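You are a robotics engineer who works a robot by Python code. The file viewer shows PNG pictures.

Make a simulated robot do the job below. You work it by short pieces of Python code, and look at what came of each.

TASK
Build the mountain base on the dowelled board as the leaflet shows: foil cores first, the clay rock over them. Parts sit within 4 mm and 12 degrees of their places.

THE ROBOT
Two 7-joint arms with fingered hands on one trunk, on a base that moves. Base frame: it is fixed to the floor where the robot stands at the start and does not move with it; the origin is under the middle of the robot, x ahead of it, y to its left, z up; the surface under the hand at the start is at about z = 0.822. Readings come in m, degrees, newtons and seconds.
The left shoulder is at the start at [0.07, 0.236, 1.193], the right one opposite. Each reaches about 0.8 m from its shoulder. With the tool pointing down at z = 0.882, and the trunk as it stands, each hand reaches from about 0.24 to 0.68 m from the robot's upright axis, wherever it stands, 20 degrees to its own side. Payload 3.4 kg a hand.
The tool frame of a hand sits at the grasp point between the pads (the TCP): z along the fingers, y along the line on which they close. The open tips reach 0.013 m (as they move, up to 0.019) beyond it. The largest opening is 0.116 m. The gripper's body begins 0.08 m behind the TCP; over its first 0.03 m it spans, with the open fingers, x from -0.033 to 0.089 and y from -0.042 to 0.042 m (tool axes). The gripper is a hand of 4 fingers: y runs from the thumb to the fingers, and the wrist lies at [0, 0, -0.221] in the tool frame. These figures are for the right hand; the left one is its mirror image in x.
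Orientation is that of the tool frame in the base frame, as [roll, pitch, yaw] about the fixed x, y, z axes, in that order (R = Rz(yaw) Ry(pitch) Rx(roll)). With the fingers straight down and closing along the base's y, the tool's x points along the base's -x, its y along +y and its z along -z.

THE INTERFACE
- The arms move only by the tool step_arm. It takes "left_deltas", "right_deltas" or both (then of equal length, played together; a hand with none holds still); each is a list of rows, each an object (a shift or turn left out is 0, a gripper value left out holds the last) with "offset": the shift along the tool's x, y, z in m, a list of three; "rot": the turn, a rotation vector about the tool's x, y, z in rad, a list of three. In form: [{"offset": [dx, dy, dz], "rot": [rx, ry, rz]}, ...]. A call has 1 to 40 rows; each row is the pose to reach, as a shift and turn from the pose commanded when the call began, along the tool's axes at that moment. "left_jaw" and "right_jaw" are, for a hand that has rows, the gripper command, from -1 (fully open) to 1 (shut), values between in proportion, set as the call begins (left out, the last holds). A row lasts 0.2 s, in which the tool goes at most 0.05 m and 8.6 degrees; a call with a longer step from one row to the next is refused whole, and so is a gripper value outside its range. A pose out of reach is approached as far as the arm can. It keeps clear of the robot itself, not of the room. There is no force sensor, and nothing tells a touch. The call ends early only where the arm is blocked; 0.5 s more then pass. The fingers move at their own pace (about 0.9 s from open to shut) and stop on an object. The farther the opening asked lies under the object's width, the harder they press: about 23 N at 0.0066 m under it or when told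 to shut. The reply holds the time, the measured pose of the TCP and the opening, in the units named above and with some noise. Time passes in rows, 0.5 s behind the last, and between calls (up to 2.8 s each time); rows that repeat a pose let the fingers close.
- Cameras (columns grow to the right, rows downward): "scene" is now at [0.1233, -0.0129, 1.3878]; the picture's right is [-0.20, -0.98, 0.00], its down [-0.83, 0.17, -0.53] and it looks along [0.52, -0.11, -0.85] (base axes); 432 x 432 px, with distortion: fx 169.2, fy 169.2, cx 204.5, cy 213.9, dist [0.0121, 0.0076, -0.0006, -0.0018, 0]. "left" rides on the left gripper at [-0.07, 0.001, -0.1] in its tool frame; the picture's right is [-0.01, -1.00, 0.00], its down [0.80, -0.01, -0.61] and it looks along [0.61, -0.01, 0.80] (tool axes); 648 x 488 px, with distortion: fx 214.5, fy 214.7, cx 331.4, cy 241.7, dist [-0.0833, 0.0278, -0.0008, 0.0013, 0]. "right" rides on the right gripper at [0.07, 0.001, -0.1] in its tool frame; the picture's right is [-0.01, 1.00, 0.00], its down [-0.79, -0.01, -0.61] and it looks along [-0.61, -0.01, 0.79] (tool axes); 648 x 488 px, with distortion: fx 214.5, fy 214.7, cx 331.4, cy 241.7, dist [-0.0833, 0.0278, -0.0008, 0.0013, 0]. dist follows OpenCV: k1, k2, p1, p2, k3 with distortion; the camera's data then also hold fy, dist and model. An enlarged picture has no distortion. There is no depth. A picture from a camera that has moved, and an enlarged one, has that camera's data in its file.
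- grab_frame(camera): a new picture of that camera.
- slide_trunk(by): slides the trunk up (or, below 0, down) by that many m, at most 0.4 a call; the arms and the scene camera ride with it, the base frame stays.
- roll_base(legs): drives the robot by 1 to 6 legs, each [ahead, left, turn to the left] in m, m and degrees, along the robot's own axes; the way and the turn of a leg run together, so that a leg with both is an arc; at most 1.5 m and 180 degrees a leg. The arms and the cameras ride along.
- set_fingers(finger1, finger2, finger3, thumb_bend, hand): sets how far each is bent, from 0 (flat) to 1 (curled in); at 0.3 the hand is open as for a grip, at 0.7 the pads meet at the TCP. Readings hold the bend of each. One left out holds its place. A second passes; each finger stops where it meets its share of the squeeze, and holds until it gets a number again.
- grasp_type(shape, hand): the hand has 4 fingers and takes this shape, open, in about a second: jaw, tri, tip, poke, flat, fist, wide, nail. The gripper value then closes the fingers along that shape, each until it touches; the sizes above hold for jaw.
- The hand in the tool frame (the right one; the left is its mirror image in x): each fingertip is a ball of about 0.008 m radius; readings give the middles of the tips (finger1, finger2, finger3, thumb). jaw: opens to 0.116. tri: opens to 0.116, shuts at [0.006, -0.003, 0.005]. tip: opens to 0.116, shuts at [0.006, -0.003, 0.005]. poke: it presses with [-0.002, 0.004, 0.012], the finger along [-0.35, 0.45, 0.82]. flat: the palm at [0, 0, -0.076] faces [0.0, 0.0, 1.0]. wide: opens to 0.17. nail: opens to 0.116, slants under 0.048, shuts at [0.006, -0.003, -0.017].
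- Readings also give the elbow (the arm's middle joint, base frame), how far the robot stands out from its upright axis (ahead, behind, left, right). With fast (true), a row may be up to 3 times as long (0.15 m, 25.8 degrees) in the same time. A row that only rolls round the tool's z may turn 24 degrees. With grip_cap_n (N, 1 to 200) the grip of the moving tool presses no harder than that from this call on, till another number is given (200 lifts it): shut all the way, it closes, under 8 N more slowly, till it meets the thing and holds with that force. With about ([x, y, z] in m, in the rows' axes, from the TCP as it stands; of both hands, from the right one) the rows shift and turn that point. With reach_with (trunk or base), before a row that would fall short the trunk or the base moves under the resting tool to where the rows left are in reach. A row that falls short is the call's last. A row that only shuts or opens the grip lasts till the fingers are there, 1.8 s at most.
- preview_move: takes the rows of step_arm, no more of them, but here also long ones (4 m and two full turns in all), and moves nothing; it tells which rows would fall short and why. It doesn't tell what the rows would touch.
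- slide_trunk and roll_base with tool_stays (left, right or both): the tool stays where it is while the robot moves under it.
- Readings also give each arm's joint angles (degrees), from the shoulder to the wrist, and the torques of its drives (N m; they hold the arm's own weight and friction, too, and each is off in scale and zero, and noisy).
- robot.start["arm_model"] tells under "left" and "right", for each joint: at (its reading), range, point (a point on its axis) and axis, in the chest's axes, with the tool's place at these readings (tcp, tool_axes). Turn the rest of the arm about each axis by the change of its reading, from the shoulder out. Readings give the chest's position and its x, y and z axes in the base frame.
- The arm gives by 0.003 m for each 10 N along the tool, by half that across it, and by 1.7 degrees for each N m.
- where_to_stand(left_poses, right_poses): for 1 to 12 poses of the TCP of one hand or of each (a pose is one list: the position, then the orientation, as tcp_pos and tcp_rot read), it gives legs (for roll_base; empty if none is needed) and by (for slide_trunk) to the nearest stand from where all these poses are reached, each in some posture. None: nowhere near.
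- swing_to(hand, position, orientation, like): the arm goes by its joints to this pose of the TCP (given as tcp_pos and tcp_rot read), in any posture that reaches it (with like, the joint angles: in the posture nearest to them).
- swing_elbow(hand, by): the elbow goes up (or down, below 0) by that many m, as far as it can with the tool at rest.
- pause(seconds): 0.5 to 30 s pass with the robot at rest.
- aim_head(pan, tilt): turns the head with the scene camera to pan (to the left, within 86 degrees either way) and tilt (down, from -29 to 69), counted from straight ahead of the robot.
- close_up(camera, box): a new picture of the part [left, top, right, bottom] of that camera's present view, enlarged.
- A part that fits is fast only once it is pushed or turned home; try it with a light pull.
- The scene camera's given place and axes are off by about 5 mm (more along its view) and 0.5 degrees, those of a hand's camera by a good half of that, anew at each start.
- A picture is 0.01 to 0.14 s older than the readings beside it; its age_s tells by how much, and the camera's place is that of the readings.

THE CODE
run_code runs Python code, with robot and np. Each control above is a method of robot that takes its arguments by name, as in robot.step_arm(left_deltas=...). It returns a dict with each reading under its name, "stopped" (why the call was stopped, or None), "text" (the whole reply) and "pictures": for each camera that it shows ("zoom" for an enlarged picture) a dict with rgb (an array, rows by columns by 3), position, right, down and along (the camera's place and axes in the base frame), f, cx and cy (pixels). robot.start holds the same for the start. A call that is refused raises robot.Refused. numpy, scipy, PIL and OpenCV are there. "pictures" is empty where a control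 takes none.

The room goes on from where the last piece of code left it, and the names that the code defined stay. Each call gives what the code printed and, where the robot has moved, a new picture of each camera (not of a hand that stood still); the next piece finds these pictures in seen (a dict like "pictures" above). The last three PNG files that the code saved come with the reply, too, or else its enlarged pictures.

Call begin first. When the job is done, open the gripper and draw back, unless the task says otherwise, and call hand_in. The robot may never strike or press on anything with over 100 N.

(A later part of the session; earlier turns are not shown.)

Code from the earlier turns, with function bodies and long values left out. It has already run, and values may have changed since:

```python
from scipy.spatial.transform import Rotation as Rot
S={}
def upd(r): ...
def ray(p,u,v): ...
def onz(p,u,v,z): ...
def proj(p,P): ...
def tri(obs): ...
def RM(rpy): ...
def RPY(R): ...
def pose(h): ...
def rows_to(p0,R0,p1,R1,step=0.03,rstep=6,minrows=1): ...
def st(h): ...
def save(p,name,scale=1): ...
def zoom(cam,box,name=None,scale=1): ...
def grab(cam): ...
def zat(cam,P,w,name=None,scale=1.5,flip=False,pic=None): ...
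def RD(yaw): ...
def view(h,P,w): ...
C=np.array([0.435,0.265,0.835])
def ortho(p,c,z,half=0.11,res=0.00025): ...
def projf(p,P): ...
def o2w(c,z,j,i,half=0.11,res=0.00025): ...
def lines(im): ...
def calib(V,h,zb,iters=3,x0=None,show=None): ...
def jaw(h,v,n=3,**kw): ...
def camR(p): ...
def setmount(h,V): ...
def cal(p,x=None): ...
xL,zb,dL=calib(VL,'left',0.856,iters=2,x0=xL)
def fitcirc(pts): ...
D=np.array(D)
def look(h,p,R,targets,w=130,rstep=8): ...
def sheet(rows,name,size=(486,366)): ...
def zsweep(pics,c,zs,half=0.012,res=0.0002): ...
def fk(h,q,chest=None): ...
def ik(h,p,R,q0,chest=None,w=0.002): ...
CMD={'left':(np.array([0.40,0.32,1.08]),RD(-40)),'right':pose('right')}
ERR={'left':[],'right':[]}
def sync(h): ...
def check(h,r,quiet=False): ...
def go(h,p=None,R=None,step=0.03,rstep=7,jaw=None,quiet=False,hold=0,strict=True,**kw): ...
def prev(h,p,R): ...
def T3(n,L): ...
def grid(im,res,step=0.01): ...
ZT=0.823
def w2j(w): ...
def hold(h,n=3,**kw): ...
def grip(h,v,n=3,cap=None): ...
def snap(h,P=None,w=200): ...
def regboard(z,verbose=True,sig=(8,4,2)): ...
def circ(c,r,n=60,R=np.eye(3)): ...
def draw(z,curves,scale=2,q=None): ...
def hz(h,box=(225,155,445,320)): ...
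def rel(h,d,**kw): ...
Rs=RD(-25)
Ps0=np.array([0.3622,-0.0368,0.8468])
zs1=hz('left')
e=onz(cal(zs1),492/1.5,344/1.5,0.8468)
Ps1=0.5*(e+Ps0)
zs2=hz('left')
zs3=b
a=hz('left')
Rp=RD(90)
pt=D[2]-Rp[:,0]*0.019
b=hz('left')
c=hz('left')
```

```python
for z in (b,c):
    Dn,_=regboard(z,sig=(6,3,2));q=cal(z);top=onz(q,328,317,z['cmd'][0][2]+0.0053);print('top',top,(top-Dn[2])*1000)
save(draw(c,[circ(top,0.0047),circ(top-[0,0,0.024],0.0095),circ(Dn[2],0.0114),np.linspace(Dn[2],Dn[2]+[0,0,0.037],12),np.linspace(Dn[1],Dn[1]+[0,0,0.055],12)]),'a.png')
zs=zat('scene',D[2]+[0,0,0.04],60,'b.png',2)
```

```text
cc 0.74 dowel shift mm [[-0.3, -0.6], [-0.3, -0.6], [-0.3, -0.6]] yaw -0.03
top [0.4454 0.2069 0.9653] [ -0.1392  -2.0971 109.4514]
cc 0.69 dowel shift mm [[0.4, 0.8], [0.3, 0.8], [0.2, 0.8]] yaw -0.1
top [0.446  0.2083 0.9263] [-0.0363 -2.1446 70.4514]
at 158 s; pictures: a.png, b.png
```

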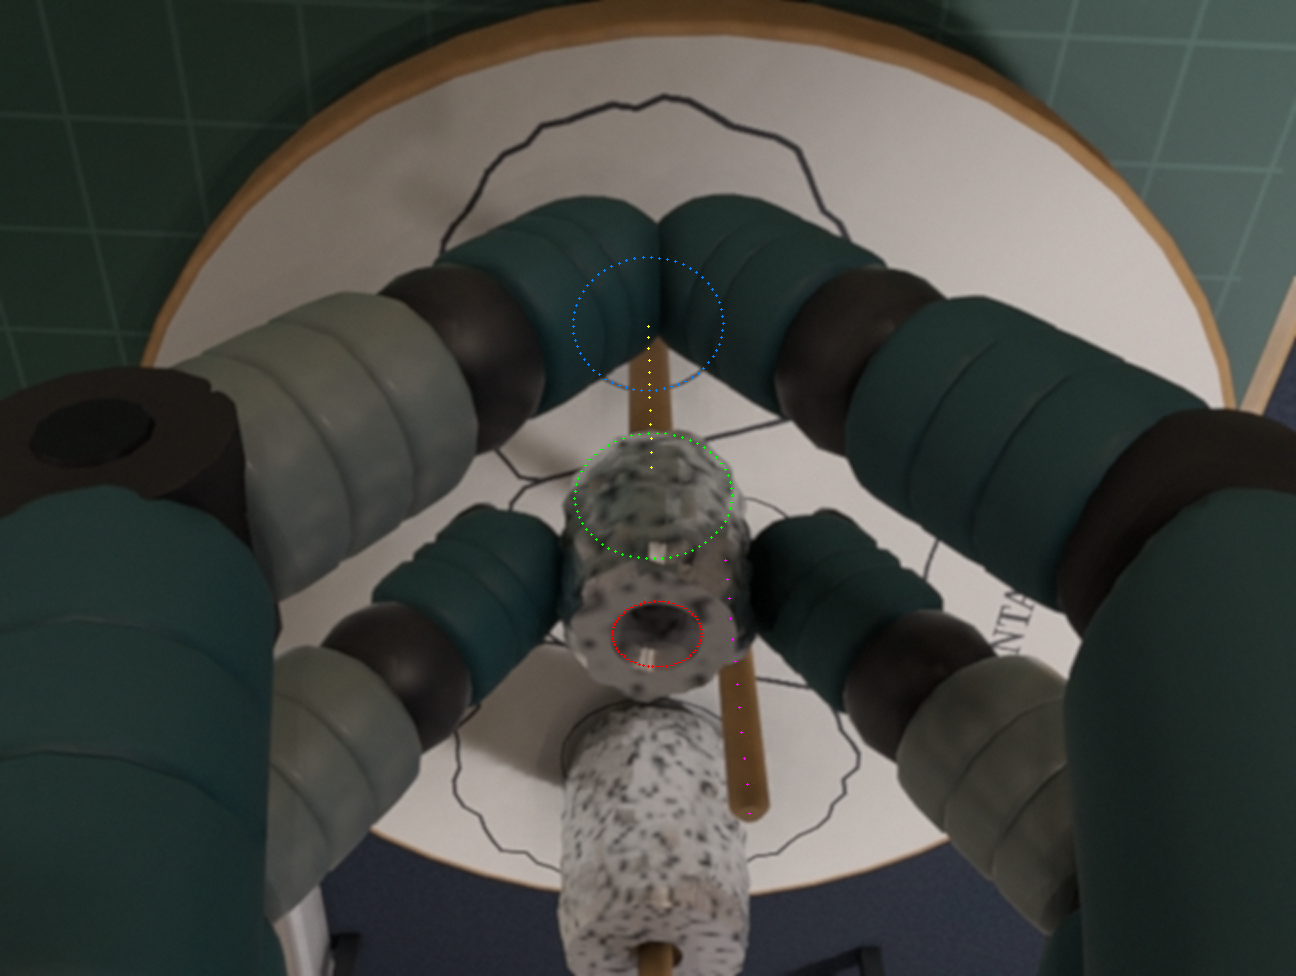

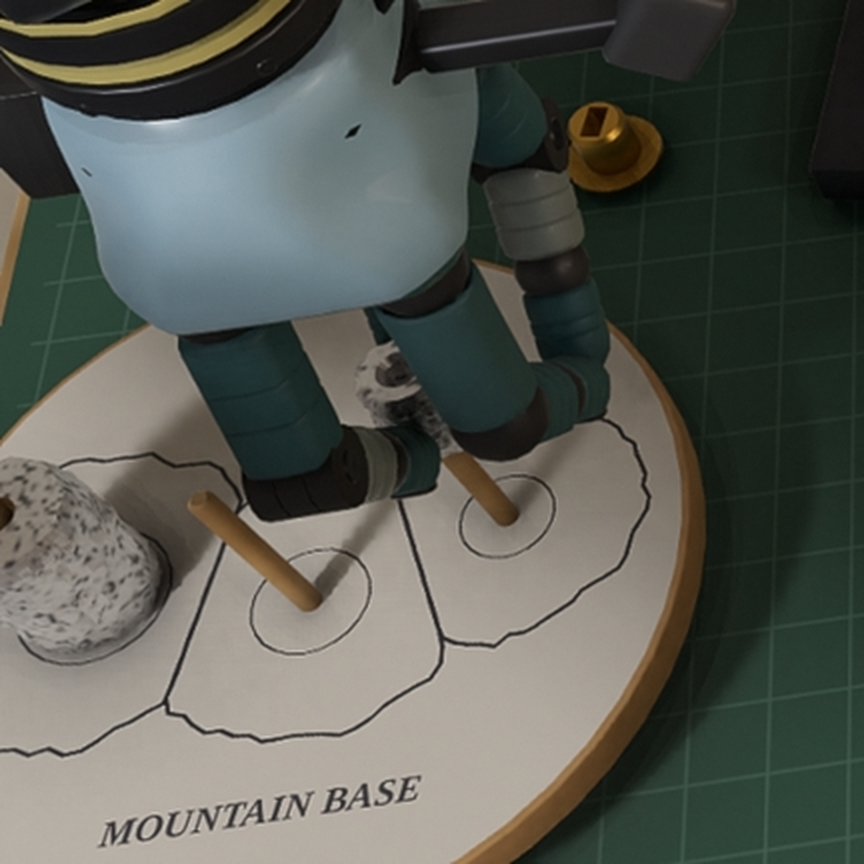

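```python
rel('left',[0,0.0016,-0.006],step=0.003);a=hz('left')
rel('left',[0,0,-0.007],step=0.0015);b=hz('left')
rel('left',[0,0,-0.005],step=0.0015);c=hz('left')
sheet([[a,b,c]],'a.png',(648,488))
```

```text
left [0.447  0.1919 0.915 ] [-179.9, -0.3, 89.9] err mm [ 1.2 -0.3  0. ] [ 0.3  0.1 -0.1] w 0.0058 J [87, 51, -98, 109, -96, 81, -122]
left [0.4459 0.1922 0.9086] [-179.9, -0.3, 89.9] err mm [ 0.1 -0.   0.6] [ 0.3  0.1 -0.1] w 0.0058 J [86, 51, -98, 109, -96, 80, -122]
left [0.4471 0.1915 0.9037] [-180.0, -0.3, 89.9] err mm [ 1.3 -0.7  0.7] [ 0.3 -0.  -0.1] w 0.0058 J [88, 51, -102, 108, -96, 78, -122]
at 161 s; pictures: scene, left, a.png
```

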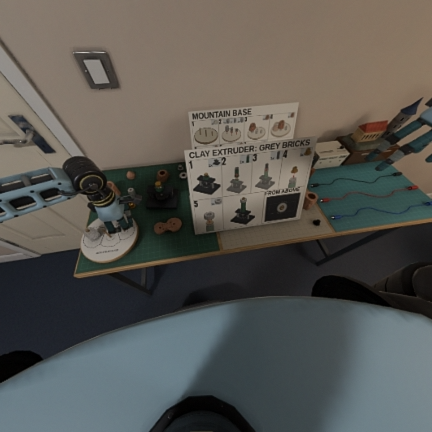

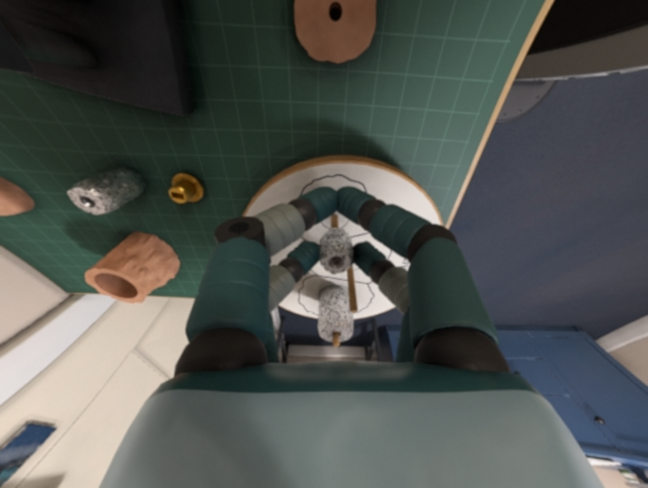

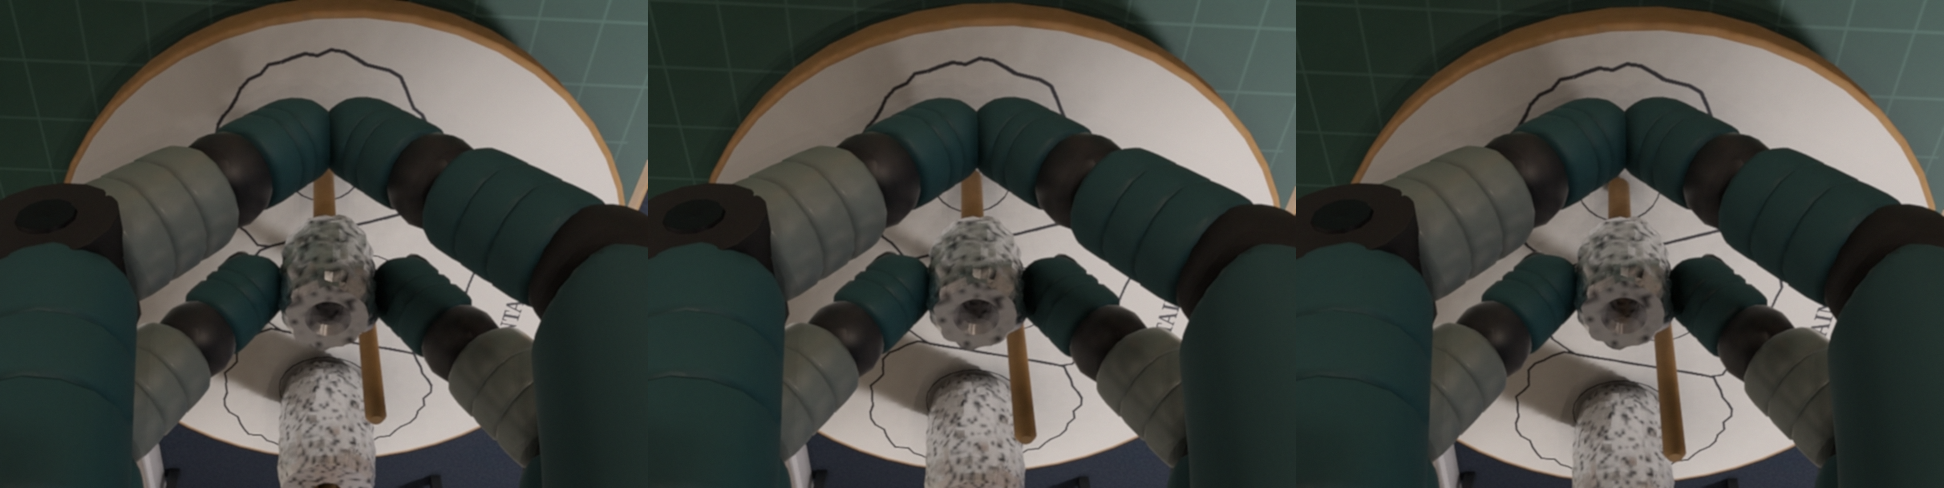

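```python
rel('left',[0.0002,0,-0.010],step=0.002);a=hz('left')
rel('left',[0,0,-0.010],step=0.002);b=hz('left')
rel('left',[0,0,-0.009],step=0.0015);c=hz('left')
sheet([[a,b,c]],'a.png',(648,488))
```

```text
left [0.4464 0.1925 0.8934] [-180.0, -0.3, 89.9] err mm [0.4 0.3 0.4] [ 0.3 -0.  -0.1] w 0.0058 J [87, 50, -102, 108, -97, 77, -122]
left [0.4457 0.1927 0.8829] [-180.0, -0.3, 89.9] err mm [-0.3  0.5 -0.1] [ 0.3 -0.  -0.1] w 0.0058 J [86, 50, -102, 107, -98, 76, -122]
left [0.4473 0.1927 0.8756] [-180.0, -0.3, 89.9] err mm [1.3 0.5 1.6] [ 0.3 -0.  -0.1] w 0.0058 J [85, 49, -103, 106, -98, 75, -122]
at 166 s; pictures: scene, left, a.png
```

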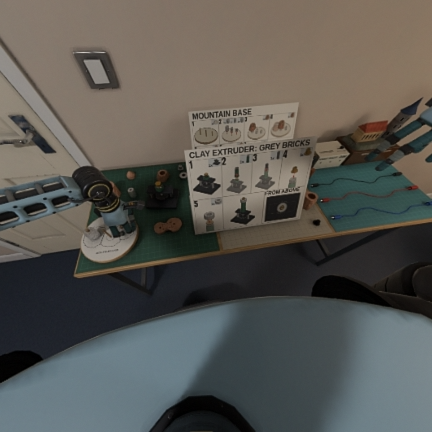

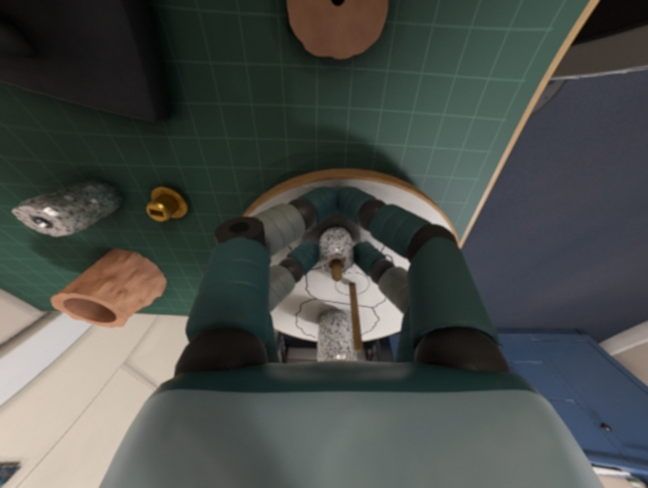

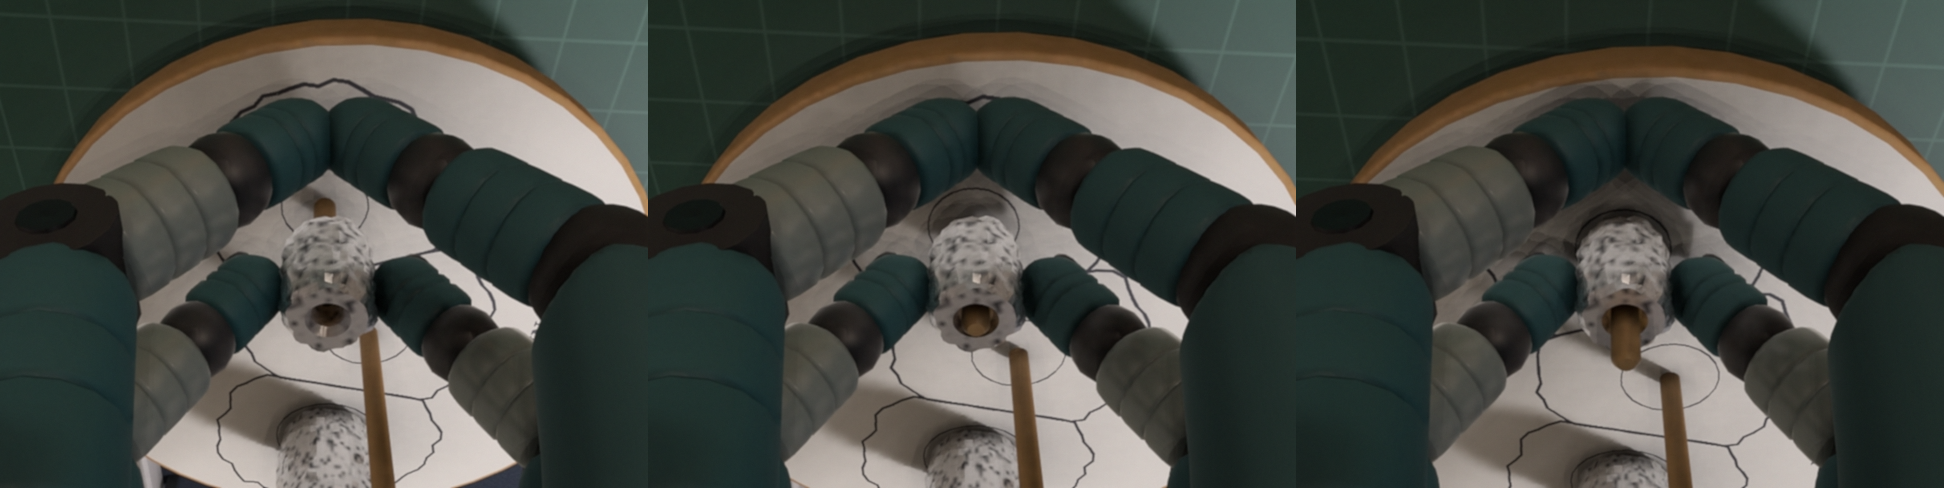

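```python
grip('left',w2j(0.034),4)
rel('left',[0,0,0.07],step=0.012);c=hz('left',(225,120,445,285));save(c,'a.png')
rel('left',[0,0,0.06],step=0.03)
go('left',[0.38,0.19,1.0],RD(200))
go('left',[0.30,0.19,1.0],RD(-90))
gF=snap('left')
z=hz('left',(60,20,420,290));save(z,'b.png',1.5);zF=z
```

```text
w 0.0344 bend [0.58, 0.58, 0.58, 0.58] tips [[-19.0, 24.9, 4.2], [19.1, 24.9, 4.2], [18.9, -25.3, 3.7], [-19.0, -24.6, 4.8]]
left [0.4471 0.1909 0.9447] [-180.0, -0.3, 89.9] err mm [ 1.1 -1.3  0.7] [ 0.3 -0.  -0.1] w 0.0349 J [91, 52, -98, 110, -92, 83, -122]
left [0.4473 0.1918 1.0037] [-180.0, -0.3, 89.9] err mm [ 1.3 -0.4 -0.3] [ 0.3 -0.  -0.1] w 0.0349 J [96, 52, -93, 110, -86, 90, -122]
left [0.3819 0.1895 1.0004] [179.8, -0.1, -160.2] err mm [ 1.9 -0.5  0.4] [ 0.2  0.2 -0.2] w 0.0349 J [99, 60, -96, 126, -85, 89, -4]
left [0.3    0.1886 1.0004] [180.0, 0.4, -90.2] err mm [ 0.  -1.4  0.4] [ 0.4 -0.  -0.2] w 0.0349 J [100, 68, -96, 144, -85, 89, 76]
at 178 s; pictures: scene, left, a.png, b.png
```

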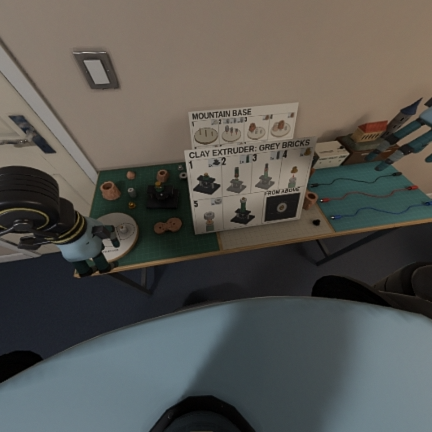

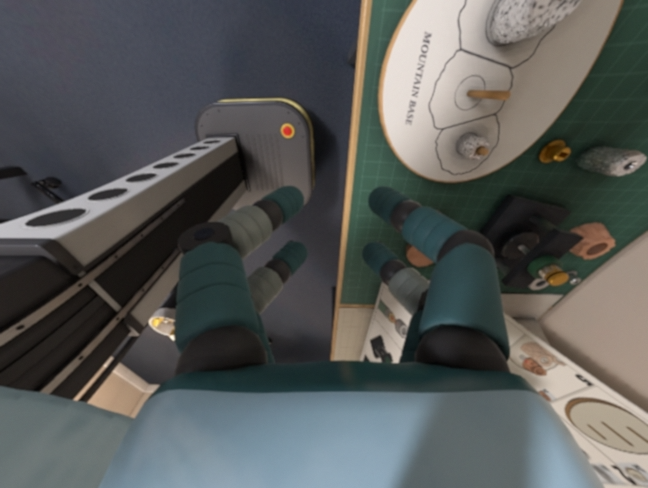

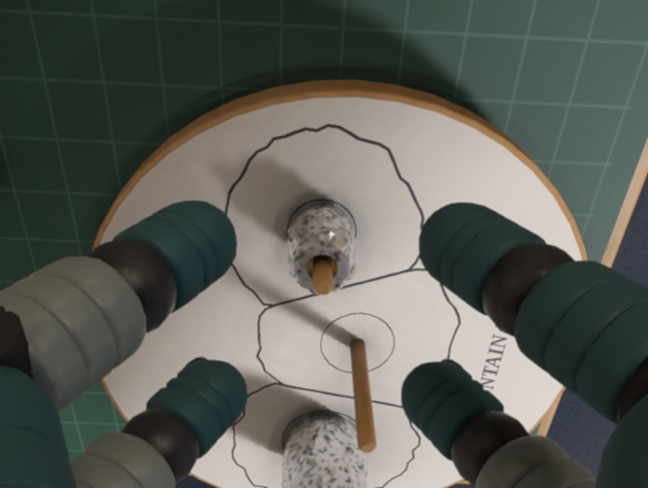

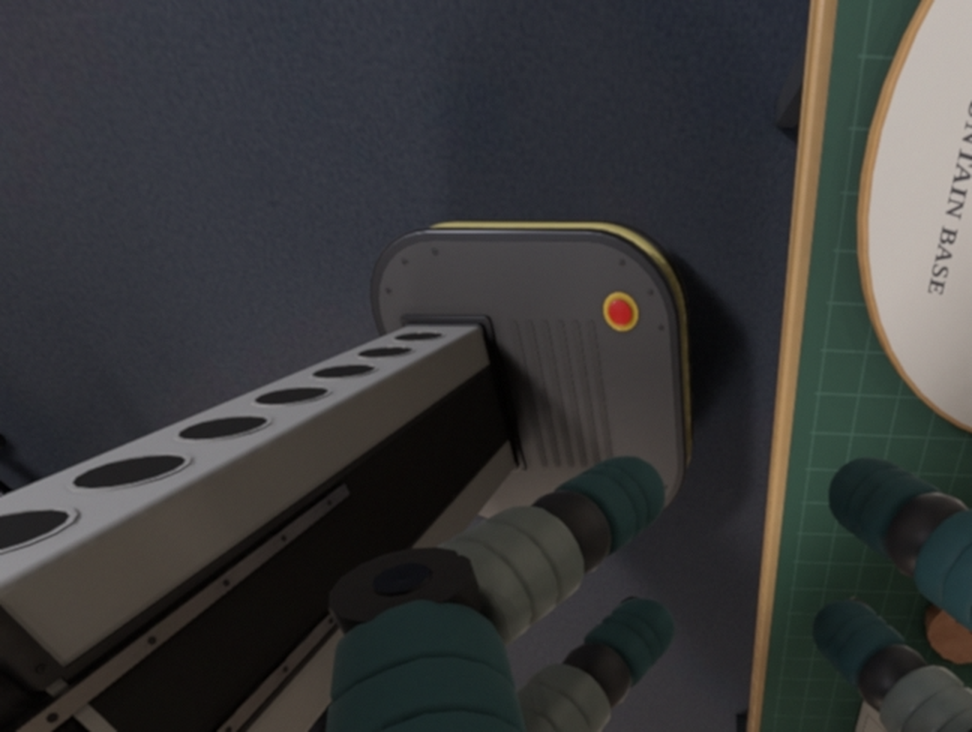

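```python
q=cal(zF)
for z in (0.05,0.15,0.25):
    print(z,'base front',onz(q,690/1.5,400/1.5,z),'base left',onz(q,520/1.5,222/1.5,z),'rear',onz(q,371/1.5,290/1.5,z))
print('foot L',onz(q,778/1.5,125/1.5,0.03),'foot R',onz(q,738/1.5,715/1.5,0.03))
sc=seen['scene']
print('scene feet',onz(sc,150,293,0.02),onz(sc,318,264,0.02),onz(sc,108,273,0.02))
print('col',tri([(q,490/1.5,330/1.5),(cal(zF),490/1.5,331/1.5)]) if 0 else onz(q,492/1.5,325/1.5,0.25))
print(robot.where_to_stand(left_poses=[[0.757,0.21,0.85,180,0,0],[0.72,0.068,0.86,180,0,0],[0.68,0.296,0.87,180,0,0],[0.44,0.25,0.9,180,0,-90]])['text'])
zat('scene',[0.45,0.3,0.03],120,'a.png',1.5)
for n,(u,v) in dict(tBL=(97,169),tFL=(72,277)).items(): print(n,onz(robot.start['pictures']['scene'],u,v,0.823))
```

```text
0.05 base front [ 0.2127 -0.0588  0.05  ] base left [-0.0452  0.2177  0.05  ] rear [-0.32    0.1217  0.05  ]
0.15 base front [ 0.2207 -0.0286  0.15  ] base left [-0.0126  0.2216  0.15  ] rear [-0.2613  0.1348  0.15  ]
0.25 base front [0.2288 0.0017 0.25  ] base left [0.02   0.2256 0.25  ] rear [-0.2025  0.1478  0.25  ]
foot L [0.3601 0.3375 0.03  ] foot R [ 0.3113 -0.9711  0.03  ]
scene feet [0.3746 0.3463 0.02  ] [ 0.3239 -0.992   0.02  ] [0.5866 0.6636 0.02  ]
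col [-0.0478  0.1049  0.25  ]
legs: [[0.3, -0.225, 0.0]]
by: 0.0
tBL [0.8132 0.3593 0.823 ]
tFL [0.323  0.3714 0.823 ]
at 178 s; pictures: scene, a.png
```

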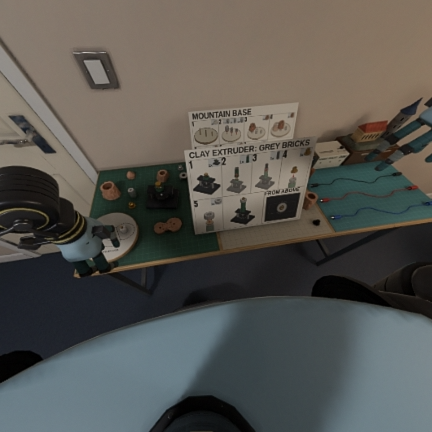

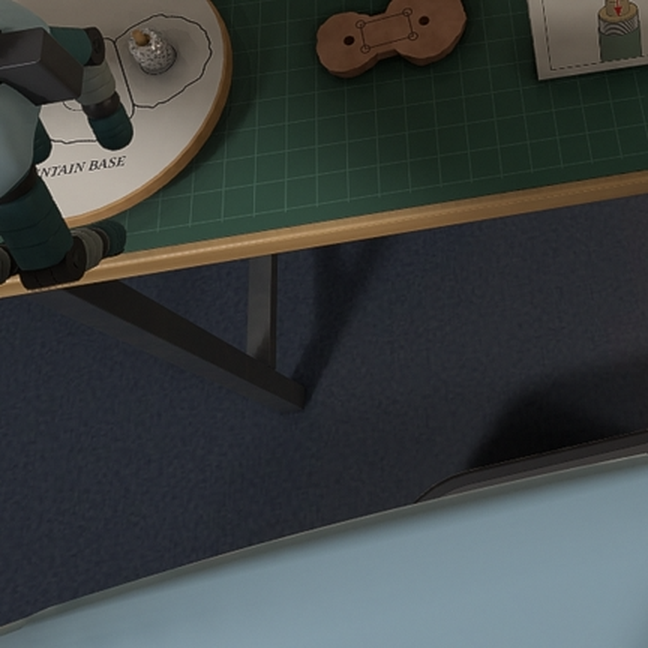

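```python
def baseT():
    x,y,a=S['robot x, y, heading'];return np.array([x,y,0]),RM([0,0,a])
def roll(legs):
    t0,R0=baseT();r=upd(robot.roll_base(legs=legs));upd(robot.pause(seconds=1));t1,R1=baseT()
    print('base',S['robot x, y, heading'],r['stopped'])
    for h in CMD:
        p,R=CMD[h];CMD[h]=(t1+R1@R0.T@(p-t0),R1@R0.T@R);check(h,r)
    return r
go('left',[0.38,0.30,1.03],RD(-90),jaw=-1)
print(np.mean(ERR['left'][-30:],0)*[1000,1000,1000,1,1,1])
r=roll([[0.12,-0.10,0]])
print(r['text'])
z=snap('left',[C[0],C[1],zb],260);regboard(z);save(z,'a.png')
```

```text
left [0.3795 0.3    1.0307] [180.0, 0.3, -90.2] err mm [-0.5  0.   0.7] [ 0.3 -0.  -0.2] w 0.1155 J [101, 79, -92, 125, -84, 96, 46]
[ 0.3166 -0.2257  0.1167  0.1743 -0.0118 -0.07  ]
base [0.1199, -0.0995, 0.1] None
left [0.4999 0.2007 1.0296] [180.0, 0.3, -90.2] err mm [-0.5 -2.1 -0.4] [ 0.3 -0.  -0.3] w 0.1155 J [100, 79, -92, 125, -84, 95, 46]
right [ 0.4799 -0.6599  1.1208] [-179.9, -0.3, 179.9] err mm [-3.1 -2.1  0.1] [ 0.   0.1 -0.1] w 0.1159 J [77, 92, -53, 88, -90, 114, 86]
time: 182.0
left_tcp_pos: [0.4976, 0.2015, 1.0292]
left_tcp_rot: [-179.9, 0.3, -90.2]
left_width: 0.1155
left_shape: jaw
left_bend: [0.3, 0.3, 0.3, 0.3]
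left_fingertips: [[-0.0188, 0.0663, 0.0054], [0.0194, 0.0662, 0.0039], [0.019, -0.0654, 0.0039], [-0.019, -0.066, 0.0052]]
left_joint angles: [100.5, 78.9, -92.3, 125.2, -83.9, 95.4, 46.3]
left_joint torques: [6.57, -2.34, 5.59, -0.36, -0.04, -0.02, 0.01]
left_elbow: [0.2706, 0.4, 1.2208]
right_tcp_pos: [0.4795, -0.6598, 1.1227]
right_tcp_rot: [-179.9, -0.2, 179.9]
right_width: 0.1159
right_shape: jaw
right_bend: [0.3, 0.3, 0.3, 0.3]
right_fingertips: [[0.0186, 0.0665, 0.0049], [-0.0185, 0.0658, 0.0044], [-0.0188, -0.0655, 0.0054], [0.019, -0.0668, 0.005]]
right_joint angles: [77.4, 92.5, -53.3, 88.2, -90.3, 114.2, 85.8]
right_joint torques: [5.27, 3.17, 6.13, 1.18, -0.12, 0.0, 0.0]
right_elbow: [0.2032, -0.6109, 1.221]
trunk travel left (down, up): [-0.712, 0.228]
robot x, y, heading: [0.1199, -0.0995, 0.1]
stands out: [0.456, 0.263, 0.564, 0.636]
chest position: [0.1206, -0.0997, 1.2057]
chest axes: [[1.0, 0.0, -0.0011], [0.0, 1.0, 0.0002], [0.0011, -0.0002, 1.0]]
head pan, tilt: [-11.4, 57.7]
cc 0.96 dowel shift mm [[-1.0, 0.5], [-1.0, 0.5], [-1.0, 0.5]] yaw -0.01
at 183 s; pictures: scene, right, left, a.png
```

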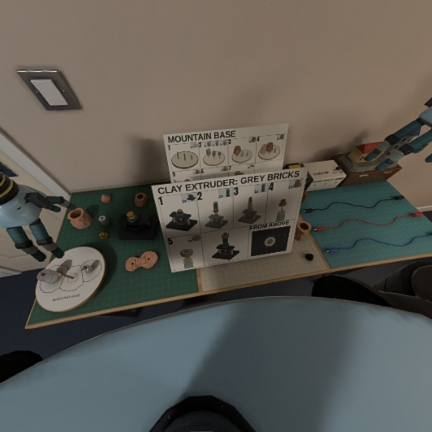

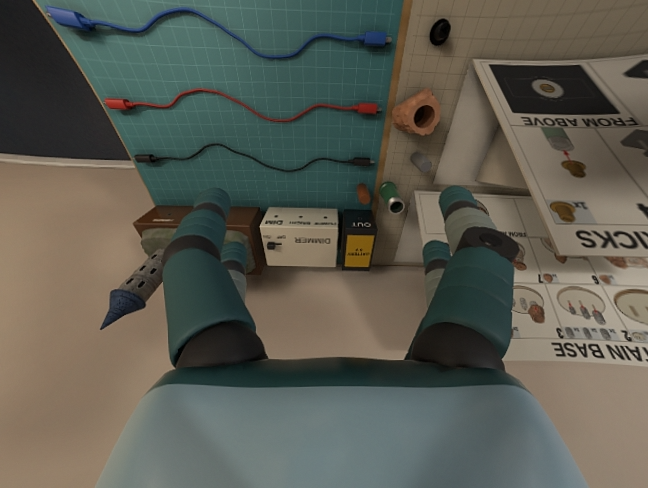

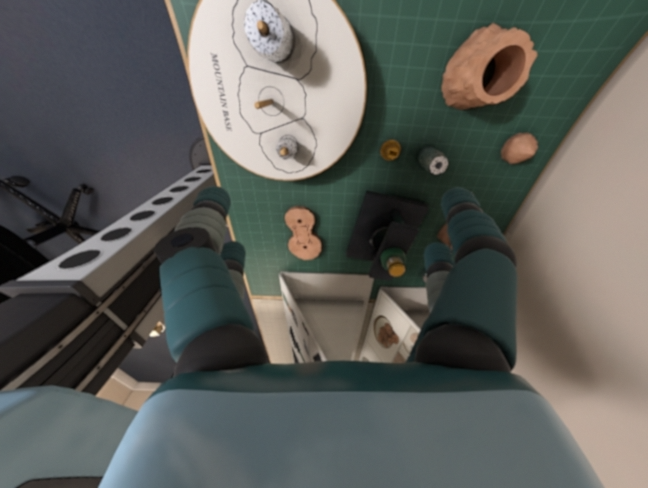

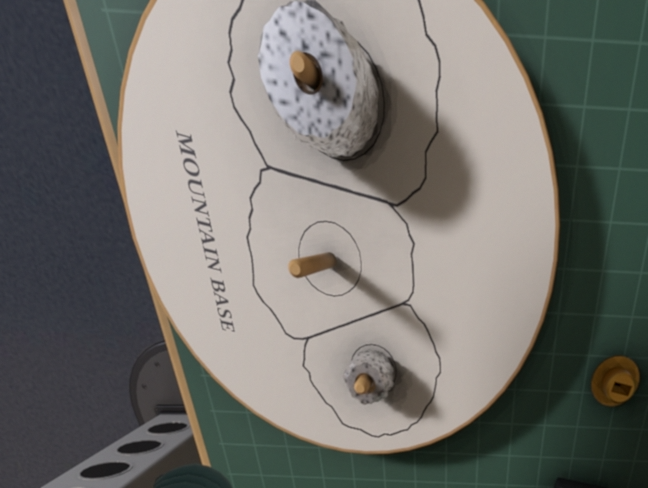

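```python
sc=seen['scene'];g=snap('left');q=cal(g)
for n,a,b in [('extr top',(131,214),(396,268)),('mid core',(101,217),(437,165)),('rock big',(75,213),(503,70)),('die',(102,234),(393,152)),('peak',(106,196),(530,143))]:
    print(n,*tri([(sc,*a),(q,*b)]))
T={'mid':[0.645,0.205,0.85],'rockB':[0.68,0.30,0.85],'peak':[0.755,0.205,0.84],'rockS':[0.72,0.068,0.84]}
W={'mid':100,'rockB':170,'peak':90,'rockS':130}
B=[]
B.append(look('left',[0.62,0.24,0.99],RD(-90),T,W))
B.append(look('left',[0.68,0.22,0.99],RD(0),T,W))
B.append(look('left',[0.70,0.10,1.0],RD(-60),T,W))
sheet([[a[n] for n in T if n in a] for a in B],'a.png')
```

```text
extr top [0.5865 0.0671 0.9193] [0.0007 0.0007]
mid core [0.6285 0.1913 0.8694] [0.0023 0.0023]
rock big [0.6674 0.2862 0.8679] [0.0011 0.0011]
die [0.5785 0.198  0.8368] [0.0004 0.0004]
peak [0.7735 0.2114 0.8206] [0.0004 0.0004]
left [0.6196 0.2358 0.9878] [179.9, 0.3, -90.3] err mm [-0.4 -4.2 -2.2] [ 0.3  0.1 -0.3] w 0.1155 J [93, 63, -94, 93, -89, 90, 30]
!! None ["left joints allow a turn about the tool's z of: [200.0, -140.0]"]
Traceback (most recent call last):
  File "code39", line 8, in <module>
    B.append(look('left',[0.62,0.24,0.99],RD(-90),T,W))
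             ~~~~^^^^^^^^^^^^^^^^^^^^^^^^^^^^^^^^^^^^^
  File "code17", line 4, in look
    go(h,p,R,rstep=rstep); upd(robot.pause(seconds=0.5))
    ~~^^^^^^^^^^^^^^^^^^^
  File "code21", line 23, in go
    if not ok and strict: raise RuntimeError('move off')
                          ^^^^^^^^^^^^^^^^^^^^^^^^^^^^^^
RuntimeError: move off
at 185 s; pictures: scene, left
```

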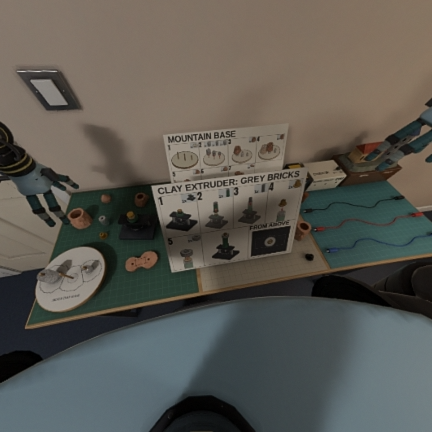

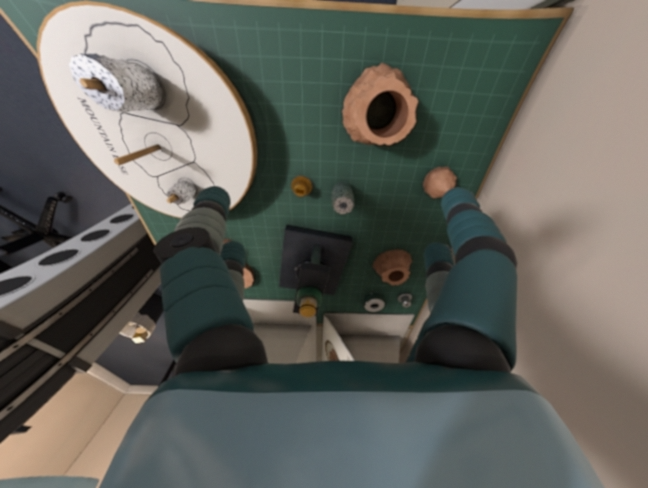

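```python
KN={'left':0,'right':0}
def adapt(h,gain=None):
    KN[h]+=1;gn=gain or max(0.12,1/KN[h]);p,R=pose(h);p0,R0=CMD[h]
    CMD[h]=(p0+gn*(p-p0),R0@Rot.from_rotvec(gn*Rot.from_matrix(R0.T@R).as_rotvec()).as_matrix())
def sync(h): CMD[h]=pose(h);ERR[h]=[];KN[h]=1
def go(h,p=None,R=None,step=0.03,rstep=7,jaw=None,quiet=False,hold=0,strict=True,ad=True,**kw):
    p0,R0=CMD[h]
    p=p0 if p is None else np.array(p,float)
    if R is None:R=R0
    rows=rows_to(p0,R0,p,R,step,rstep);rows+=[rows[-1]]*hold
    assert len(rows)<=40,len(rows)
    a={h+'_deltas':rows}
    if jaw is not None:a[h+'_jaw']=jaw
    r=upd(robot.step_arm(**a,**kw))
    CMD[h]=(p.copy(),R.copy())
    ok=check(h,r,quiet)
    if not ok and strict: raise RuntimeError('move off')
    if ok and ad: adapt(h)
    return r
def rel(h,d,**kw): return go(h,CMD[h][0]+np.array(d,float),ad=False,**kw)
def roll(legs):
    r=upd(robot.roll_base(legs=legs));upd(robot.pause(seconds=1))
    print('base',S['robot x, y, heading'],r['stopped'])
    for h in CMD: sync(h);print(h,CMD[h][0])
    return r
sync('left');sync('right')
T={'mid':[0.63,0.192,0.85],'rockB':[0.67,0.286,0.85],'peak':[0.745,0.20,0.84],'rockS':[0.71,0.055,0.84]}
B.append(look('left',[0.62,0.24,0.97],RD(-90),T,W))
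B.append(look('left',[0.68,0.22,0.97],RD(0),T,W))
B.append(look('left',[0.70,0.10,0.98],RD(-60),T,W))
sheet([[a[n] for n in T if n in a] for a in B],'a.png')
```

```text
left [0.6208 0.2404 0.9717] [180.0, 0.3, -90.2] err mm [0.8 0.4 1.7] [ 0.3 -0.  -0.2] w 0.1155 J [92, 63, -94, 92, -90, 87, 30]
left [0.6816 0.2213 0.9711] [179.8, -0.1, 0.2] err mm [1.6 1.3 1.1] [-0.2 -0.1  0.2] w 0.1155 J [91, 49, -94, 74, -88, 86, 115]
left [0.6987 0.1003 0.9822] [179.8, -0.1, -60.0] err mm [-1.3  0.3  2.2] [-0.2  0.1 -0. ] w 0.1155 J [91, 33, -92, 69, -89, 88, 67]
at 192 s; pictures: scene, left, a.png
```

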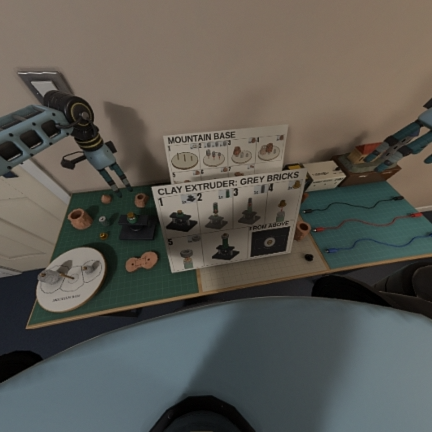

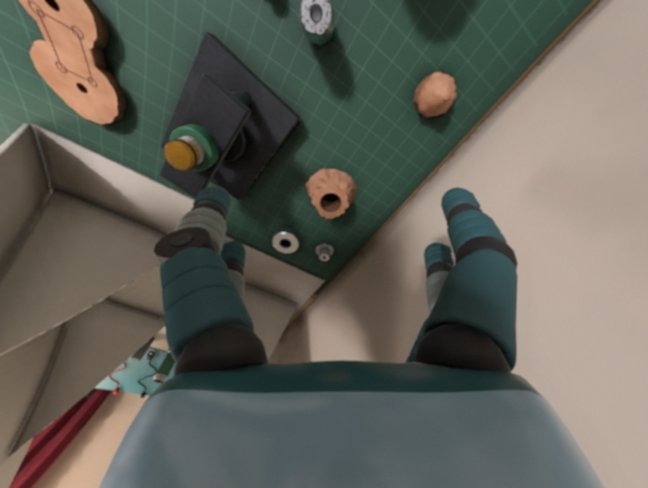

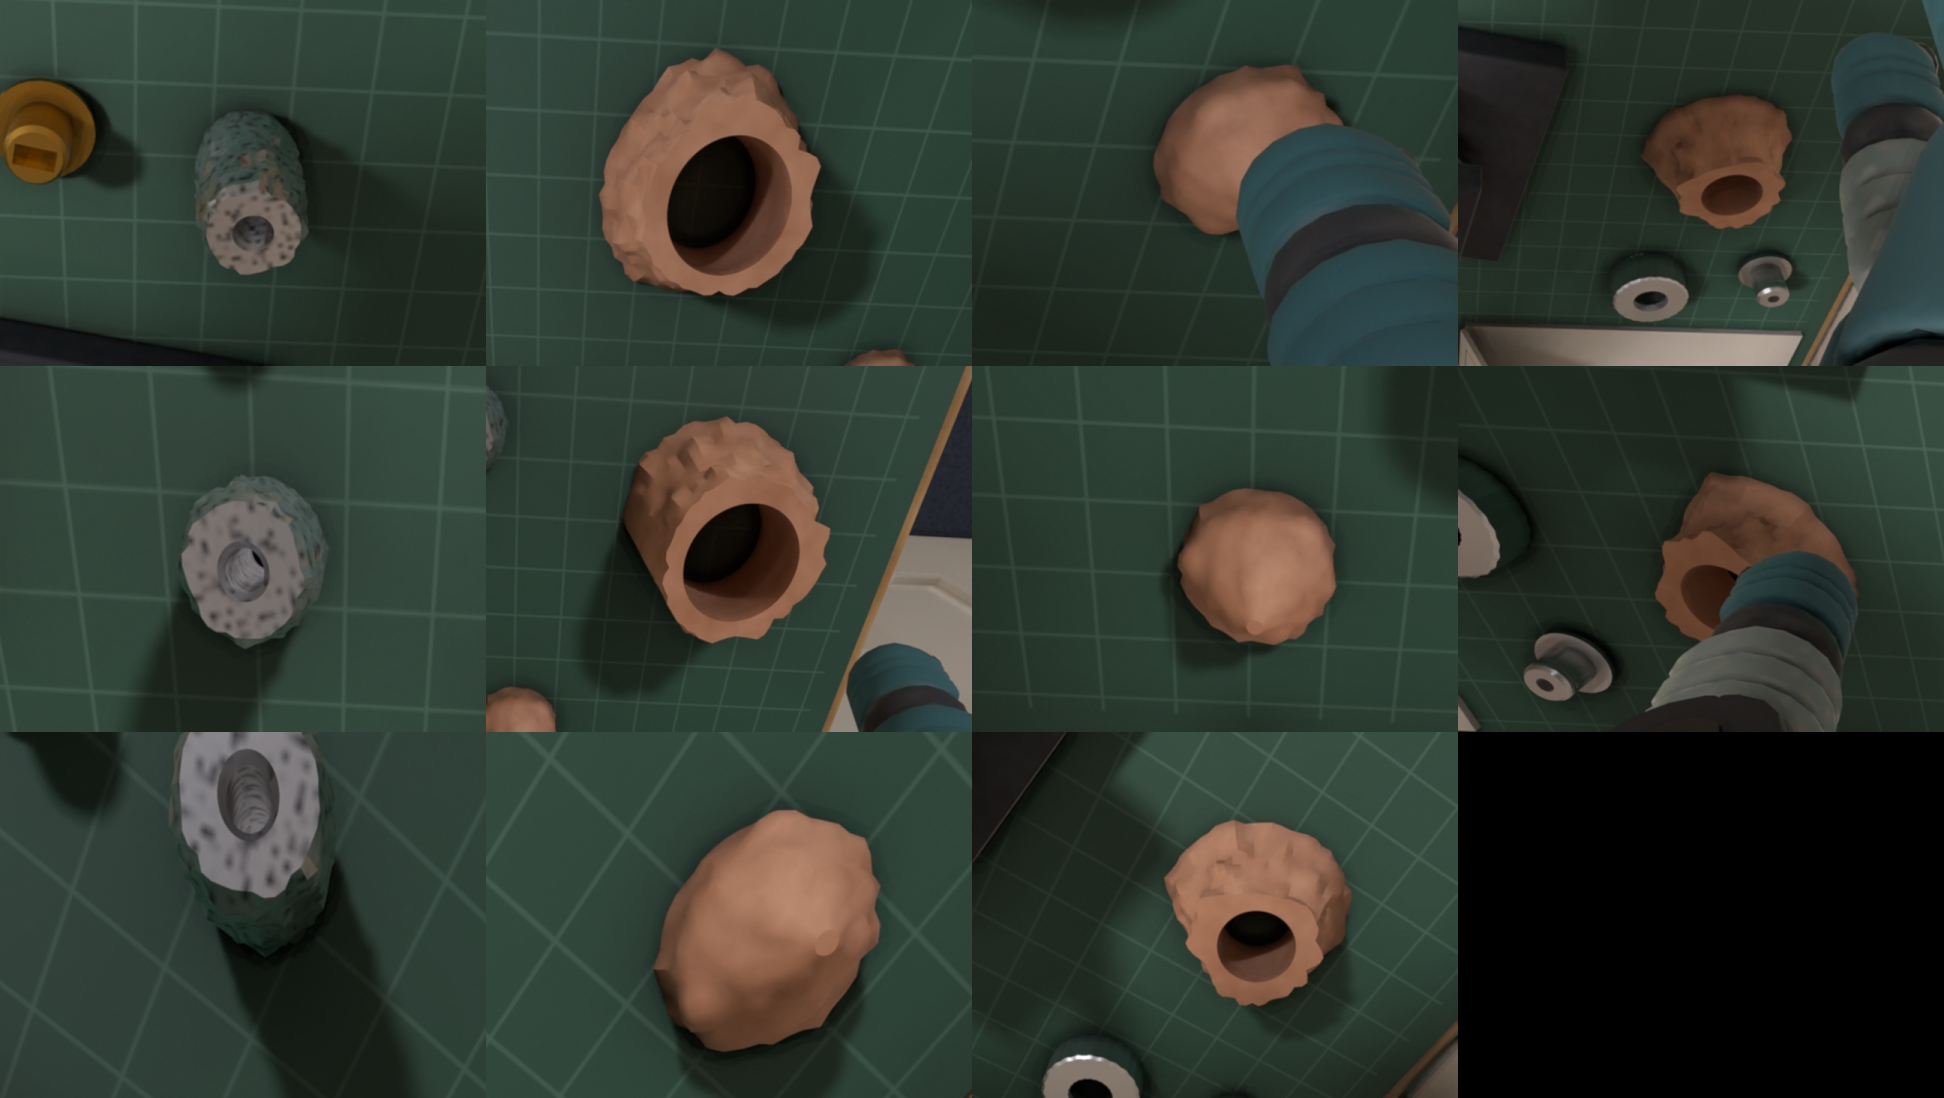

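```python
k=4/3
def TB(n,L): return tri([(cal(B[i][n]),u*k,v*k) for i,u,v in L])
Pm=TB('mid',[(0,252,232),(1,243,205),(2,248,62)]);print('mid',Pm)
PB=TB('rockB',[(0,243,205),(1,255,196)]);print('rockB',PB)
Pk=TB('peak',[(1,283,261),(2,341,210)]);print('peak',Pk)
PS=TB('rockS',[(0,273,194),(2,284,214)]);print('rockS',PS)
sheet([[grid(ortho(cal(B[1]['mid']),Pm[0],Pm[0][2],0.025,0.0001),0.0001),grid(ortho(cal(B[0]['rockB']),PB[0],PB[0][2],0.05,0.0002),0.0002),grid(ortho(cal(B[2]['rockS']),PS[0],PS[0][2],0.05,0.0002),0.0002),grid(ortho(cal(B[2]['peak']),Pk[0],ZT+0.002,0.025,0.0001),0.0001)],
[grid(ortho(cal(B[0]['mid']),Pm[0],ZT,0.025,0.0001),0.0001),grid(ortho(cal(B[0]['rockB']),PB[0],ZT,0.05,0.0002),0.0002),grid(ortho(cal(B[2]['rockS']),PS[0],ZT,0.05,0.0002),0.0002),grid(ortho(cal(B[1]['peak']),Pk[0],ZT+0.002,0.025,0.0001),0.0001)]],'a.png',(500,500))
print('die',onz(cal(B[0]['mid']),48*k,130*k,ZT+0.002))
```

```text
mid (array([0.6299, 0.19  , 0.8666]), array([0.0004, 0.0009, 0.0006]))
rockB (array([0.6661, 0.2842, 0.8684]), array([0., 0.]))
peak (array([0.7557, 0.2048, 0.8536]), array([0.0008, 0.0008]))
rockS (array([0.7199, 0.0563, 0.849 ]), array([0., 0.]))
die [0.5783 0.1955 0.825 ]
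at 192 s; pictures: a.png
```

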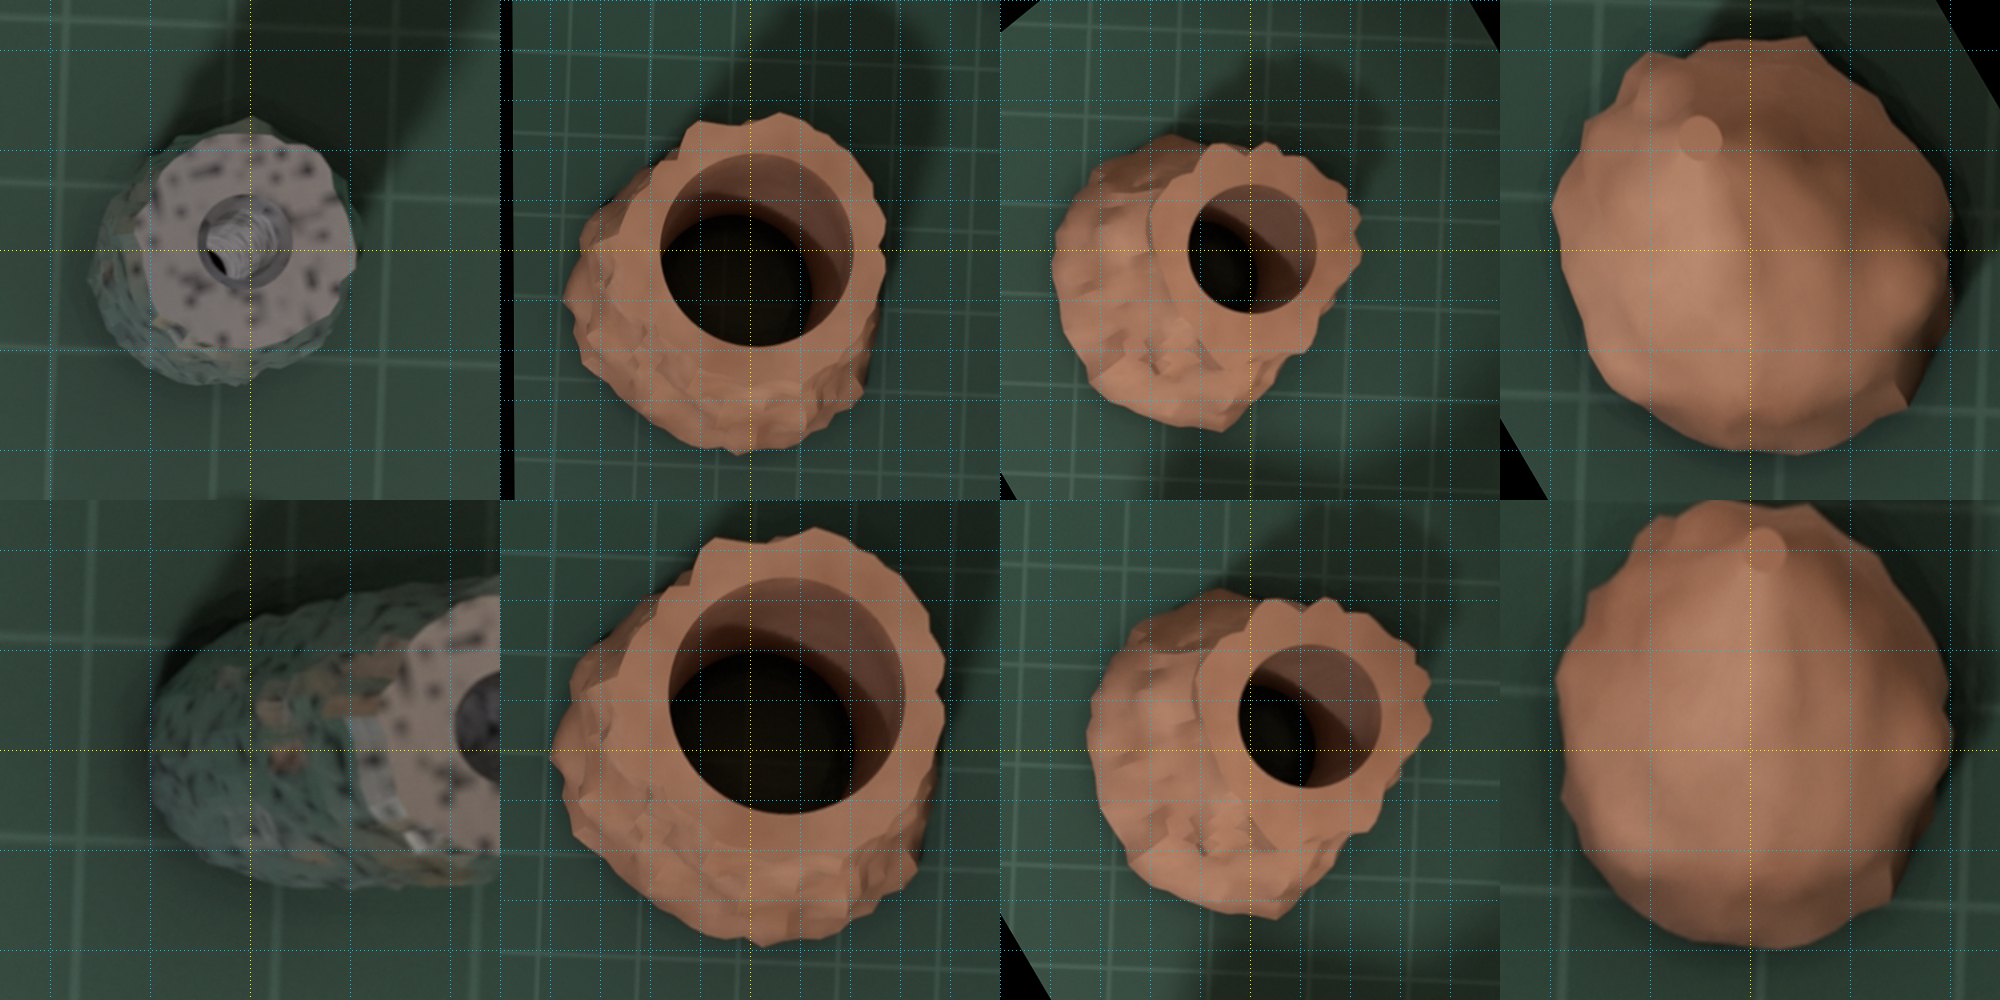

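```python
q=cal(B[2]['g']);q0=cal(B[0]['g'])
print('plate',[onz(q,u,v,0.834)[:2] for u,v in [(210,33),(298,120),(240,200),(160,175)]])
print('upper',[onz(q,u,v,0.875)[:2] for u,v in [(205,75),(250,108)]])
print('ring',onz(q,285,243,0.835),'pin',onz(q,326,256,0.84))
Pm0=np.array([0.6300,0.1902,0.866]);Rm=RD(-90)
pt=Pm0+Rm[:,0]*0.019
go('left',[pt[0],pt[1],0.97],Rm,jaw=w2j(0.044))
go('left',[pt[0],pt[1],0.89],Rm,step=0.012,hold=1)
zm1=hz('left',(225,110,445,275))
save(draw(zm1,[circ(Pm0,0.0047),circ(Pm0-[0,0,0.043],0.012)],1.5),'b.png')
```

```text
plate [array([0.5509, 0.1377]), array([0.6467, 0.1143]), array([ 0.621 , -0.0057]), array([ 0.5232, -0.0225])]
upper [array([0.5708, 0.1146]), array([0.6097, 0.1101])]
ring [ 0.6988 -0.0398  0.835 ] pin [ 0.7606 -0.0272  0.84  ]
left [0.6298 0.1713 0.9713] [-180.0, 0.2, -90.1] err mm [-0.2  0.1  1.3] [ 0.2 -0.  -0.1] w 0.0437 J [92, 54, -94, 93, -90, 87, 39]
left [0.6293 0.1711 0.891 ] [-180.0, 0.2, -90.1] err mm [-0.7 -0.1  1. ] [ 0.2 -0.  -0.1] w 0.0441 J [86, 52, -101, 90, -93, 76, 39]
at 196 s; pictures: scene, left, b.png
```

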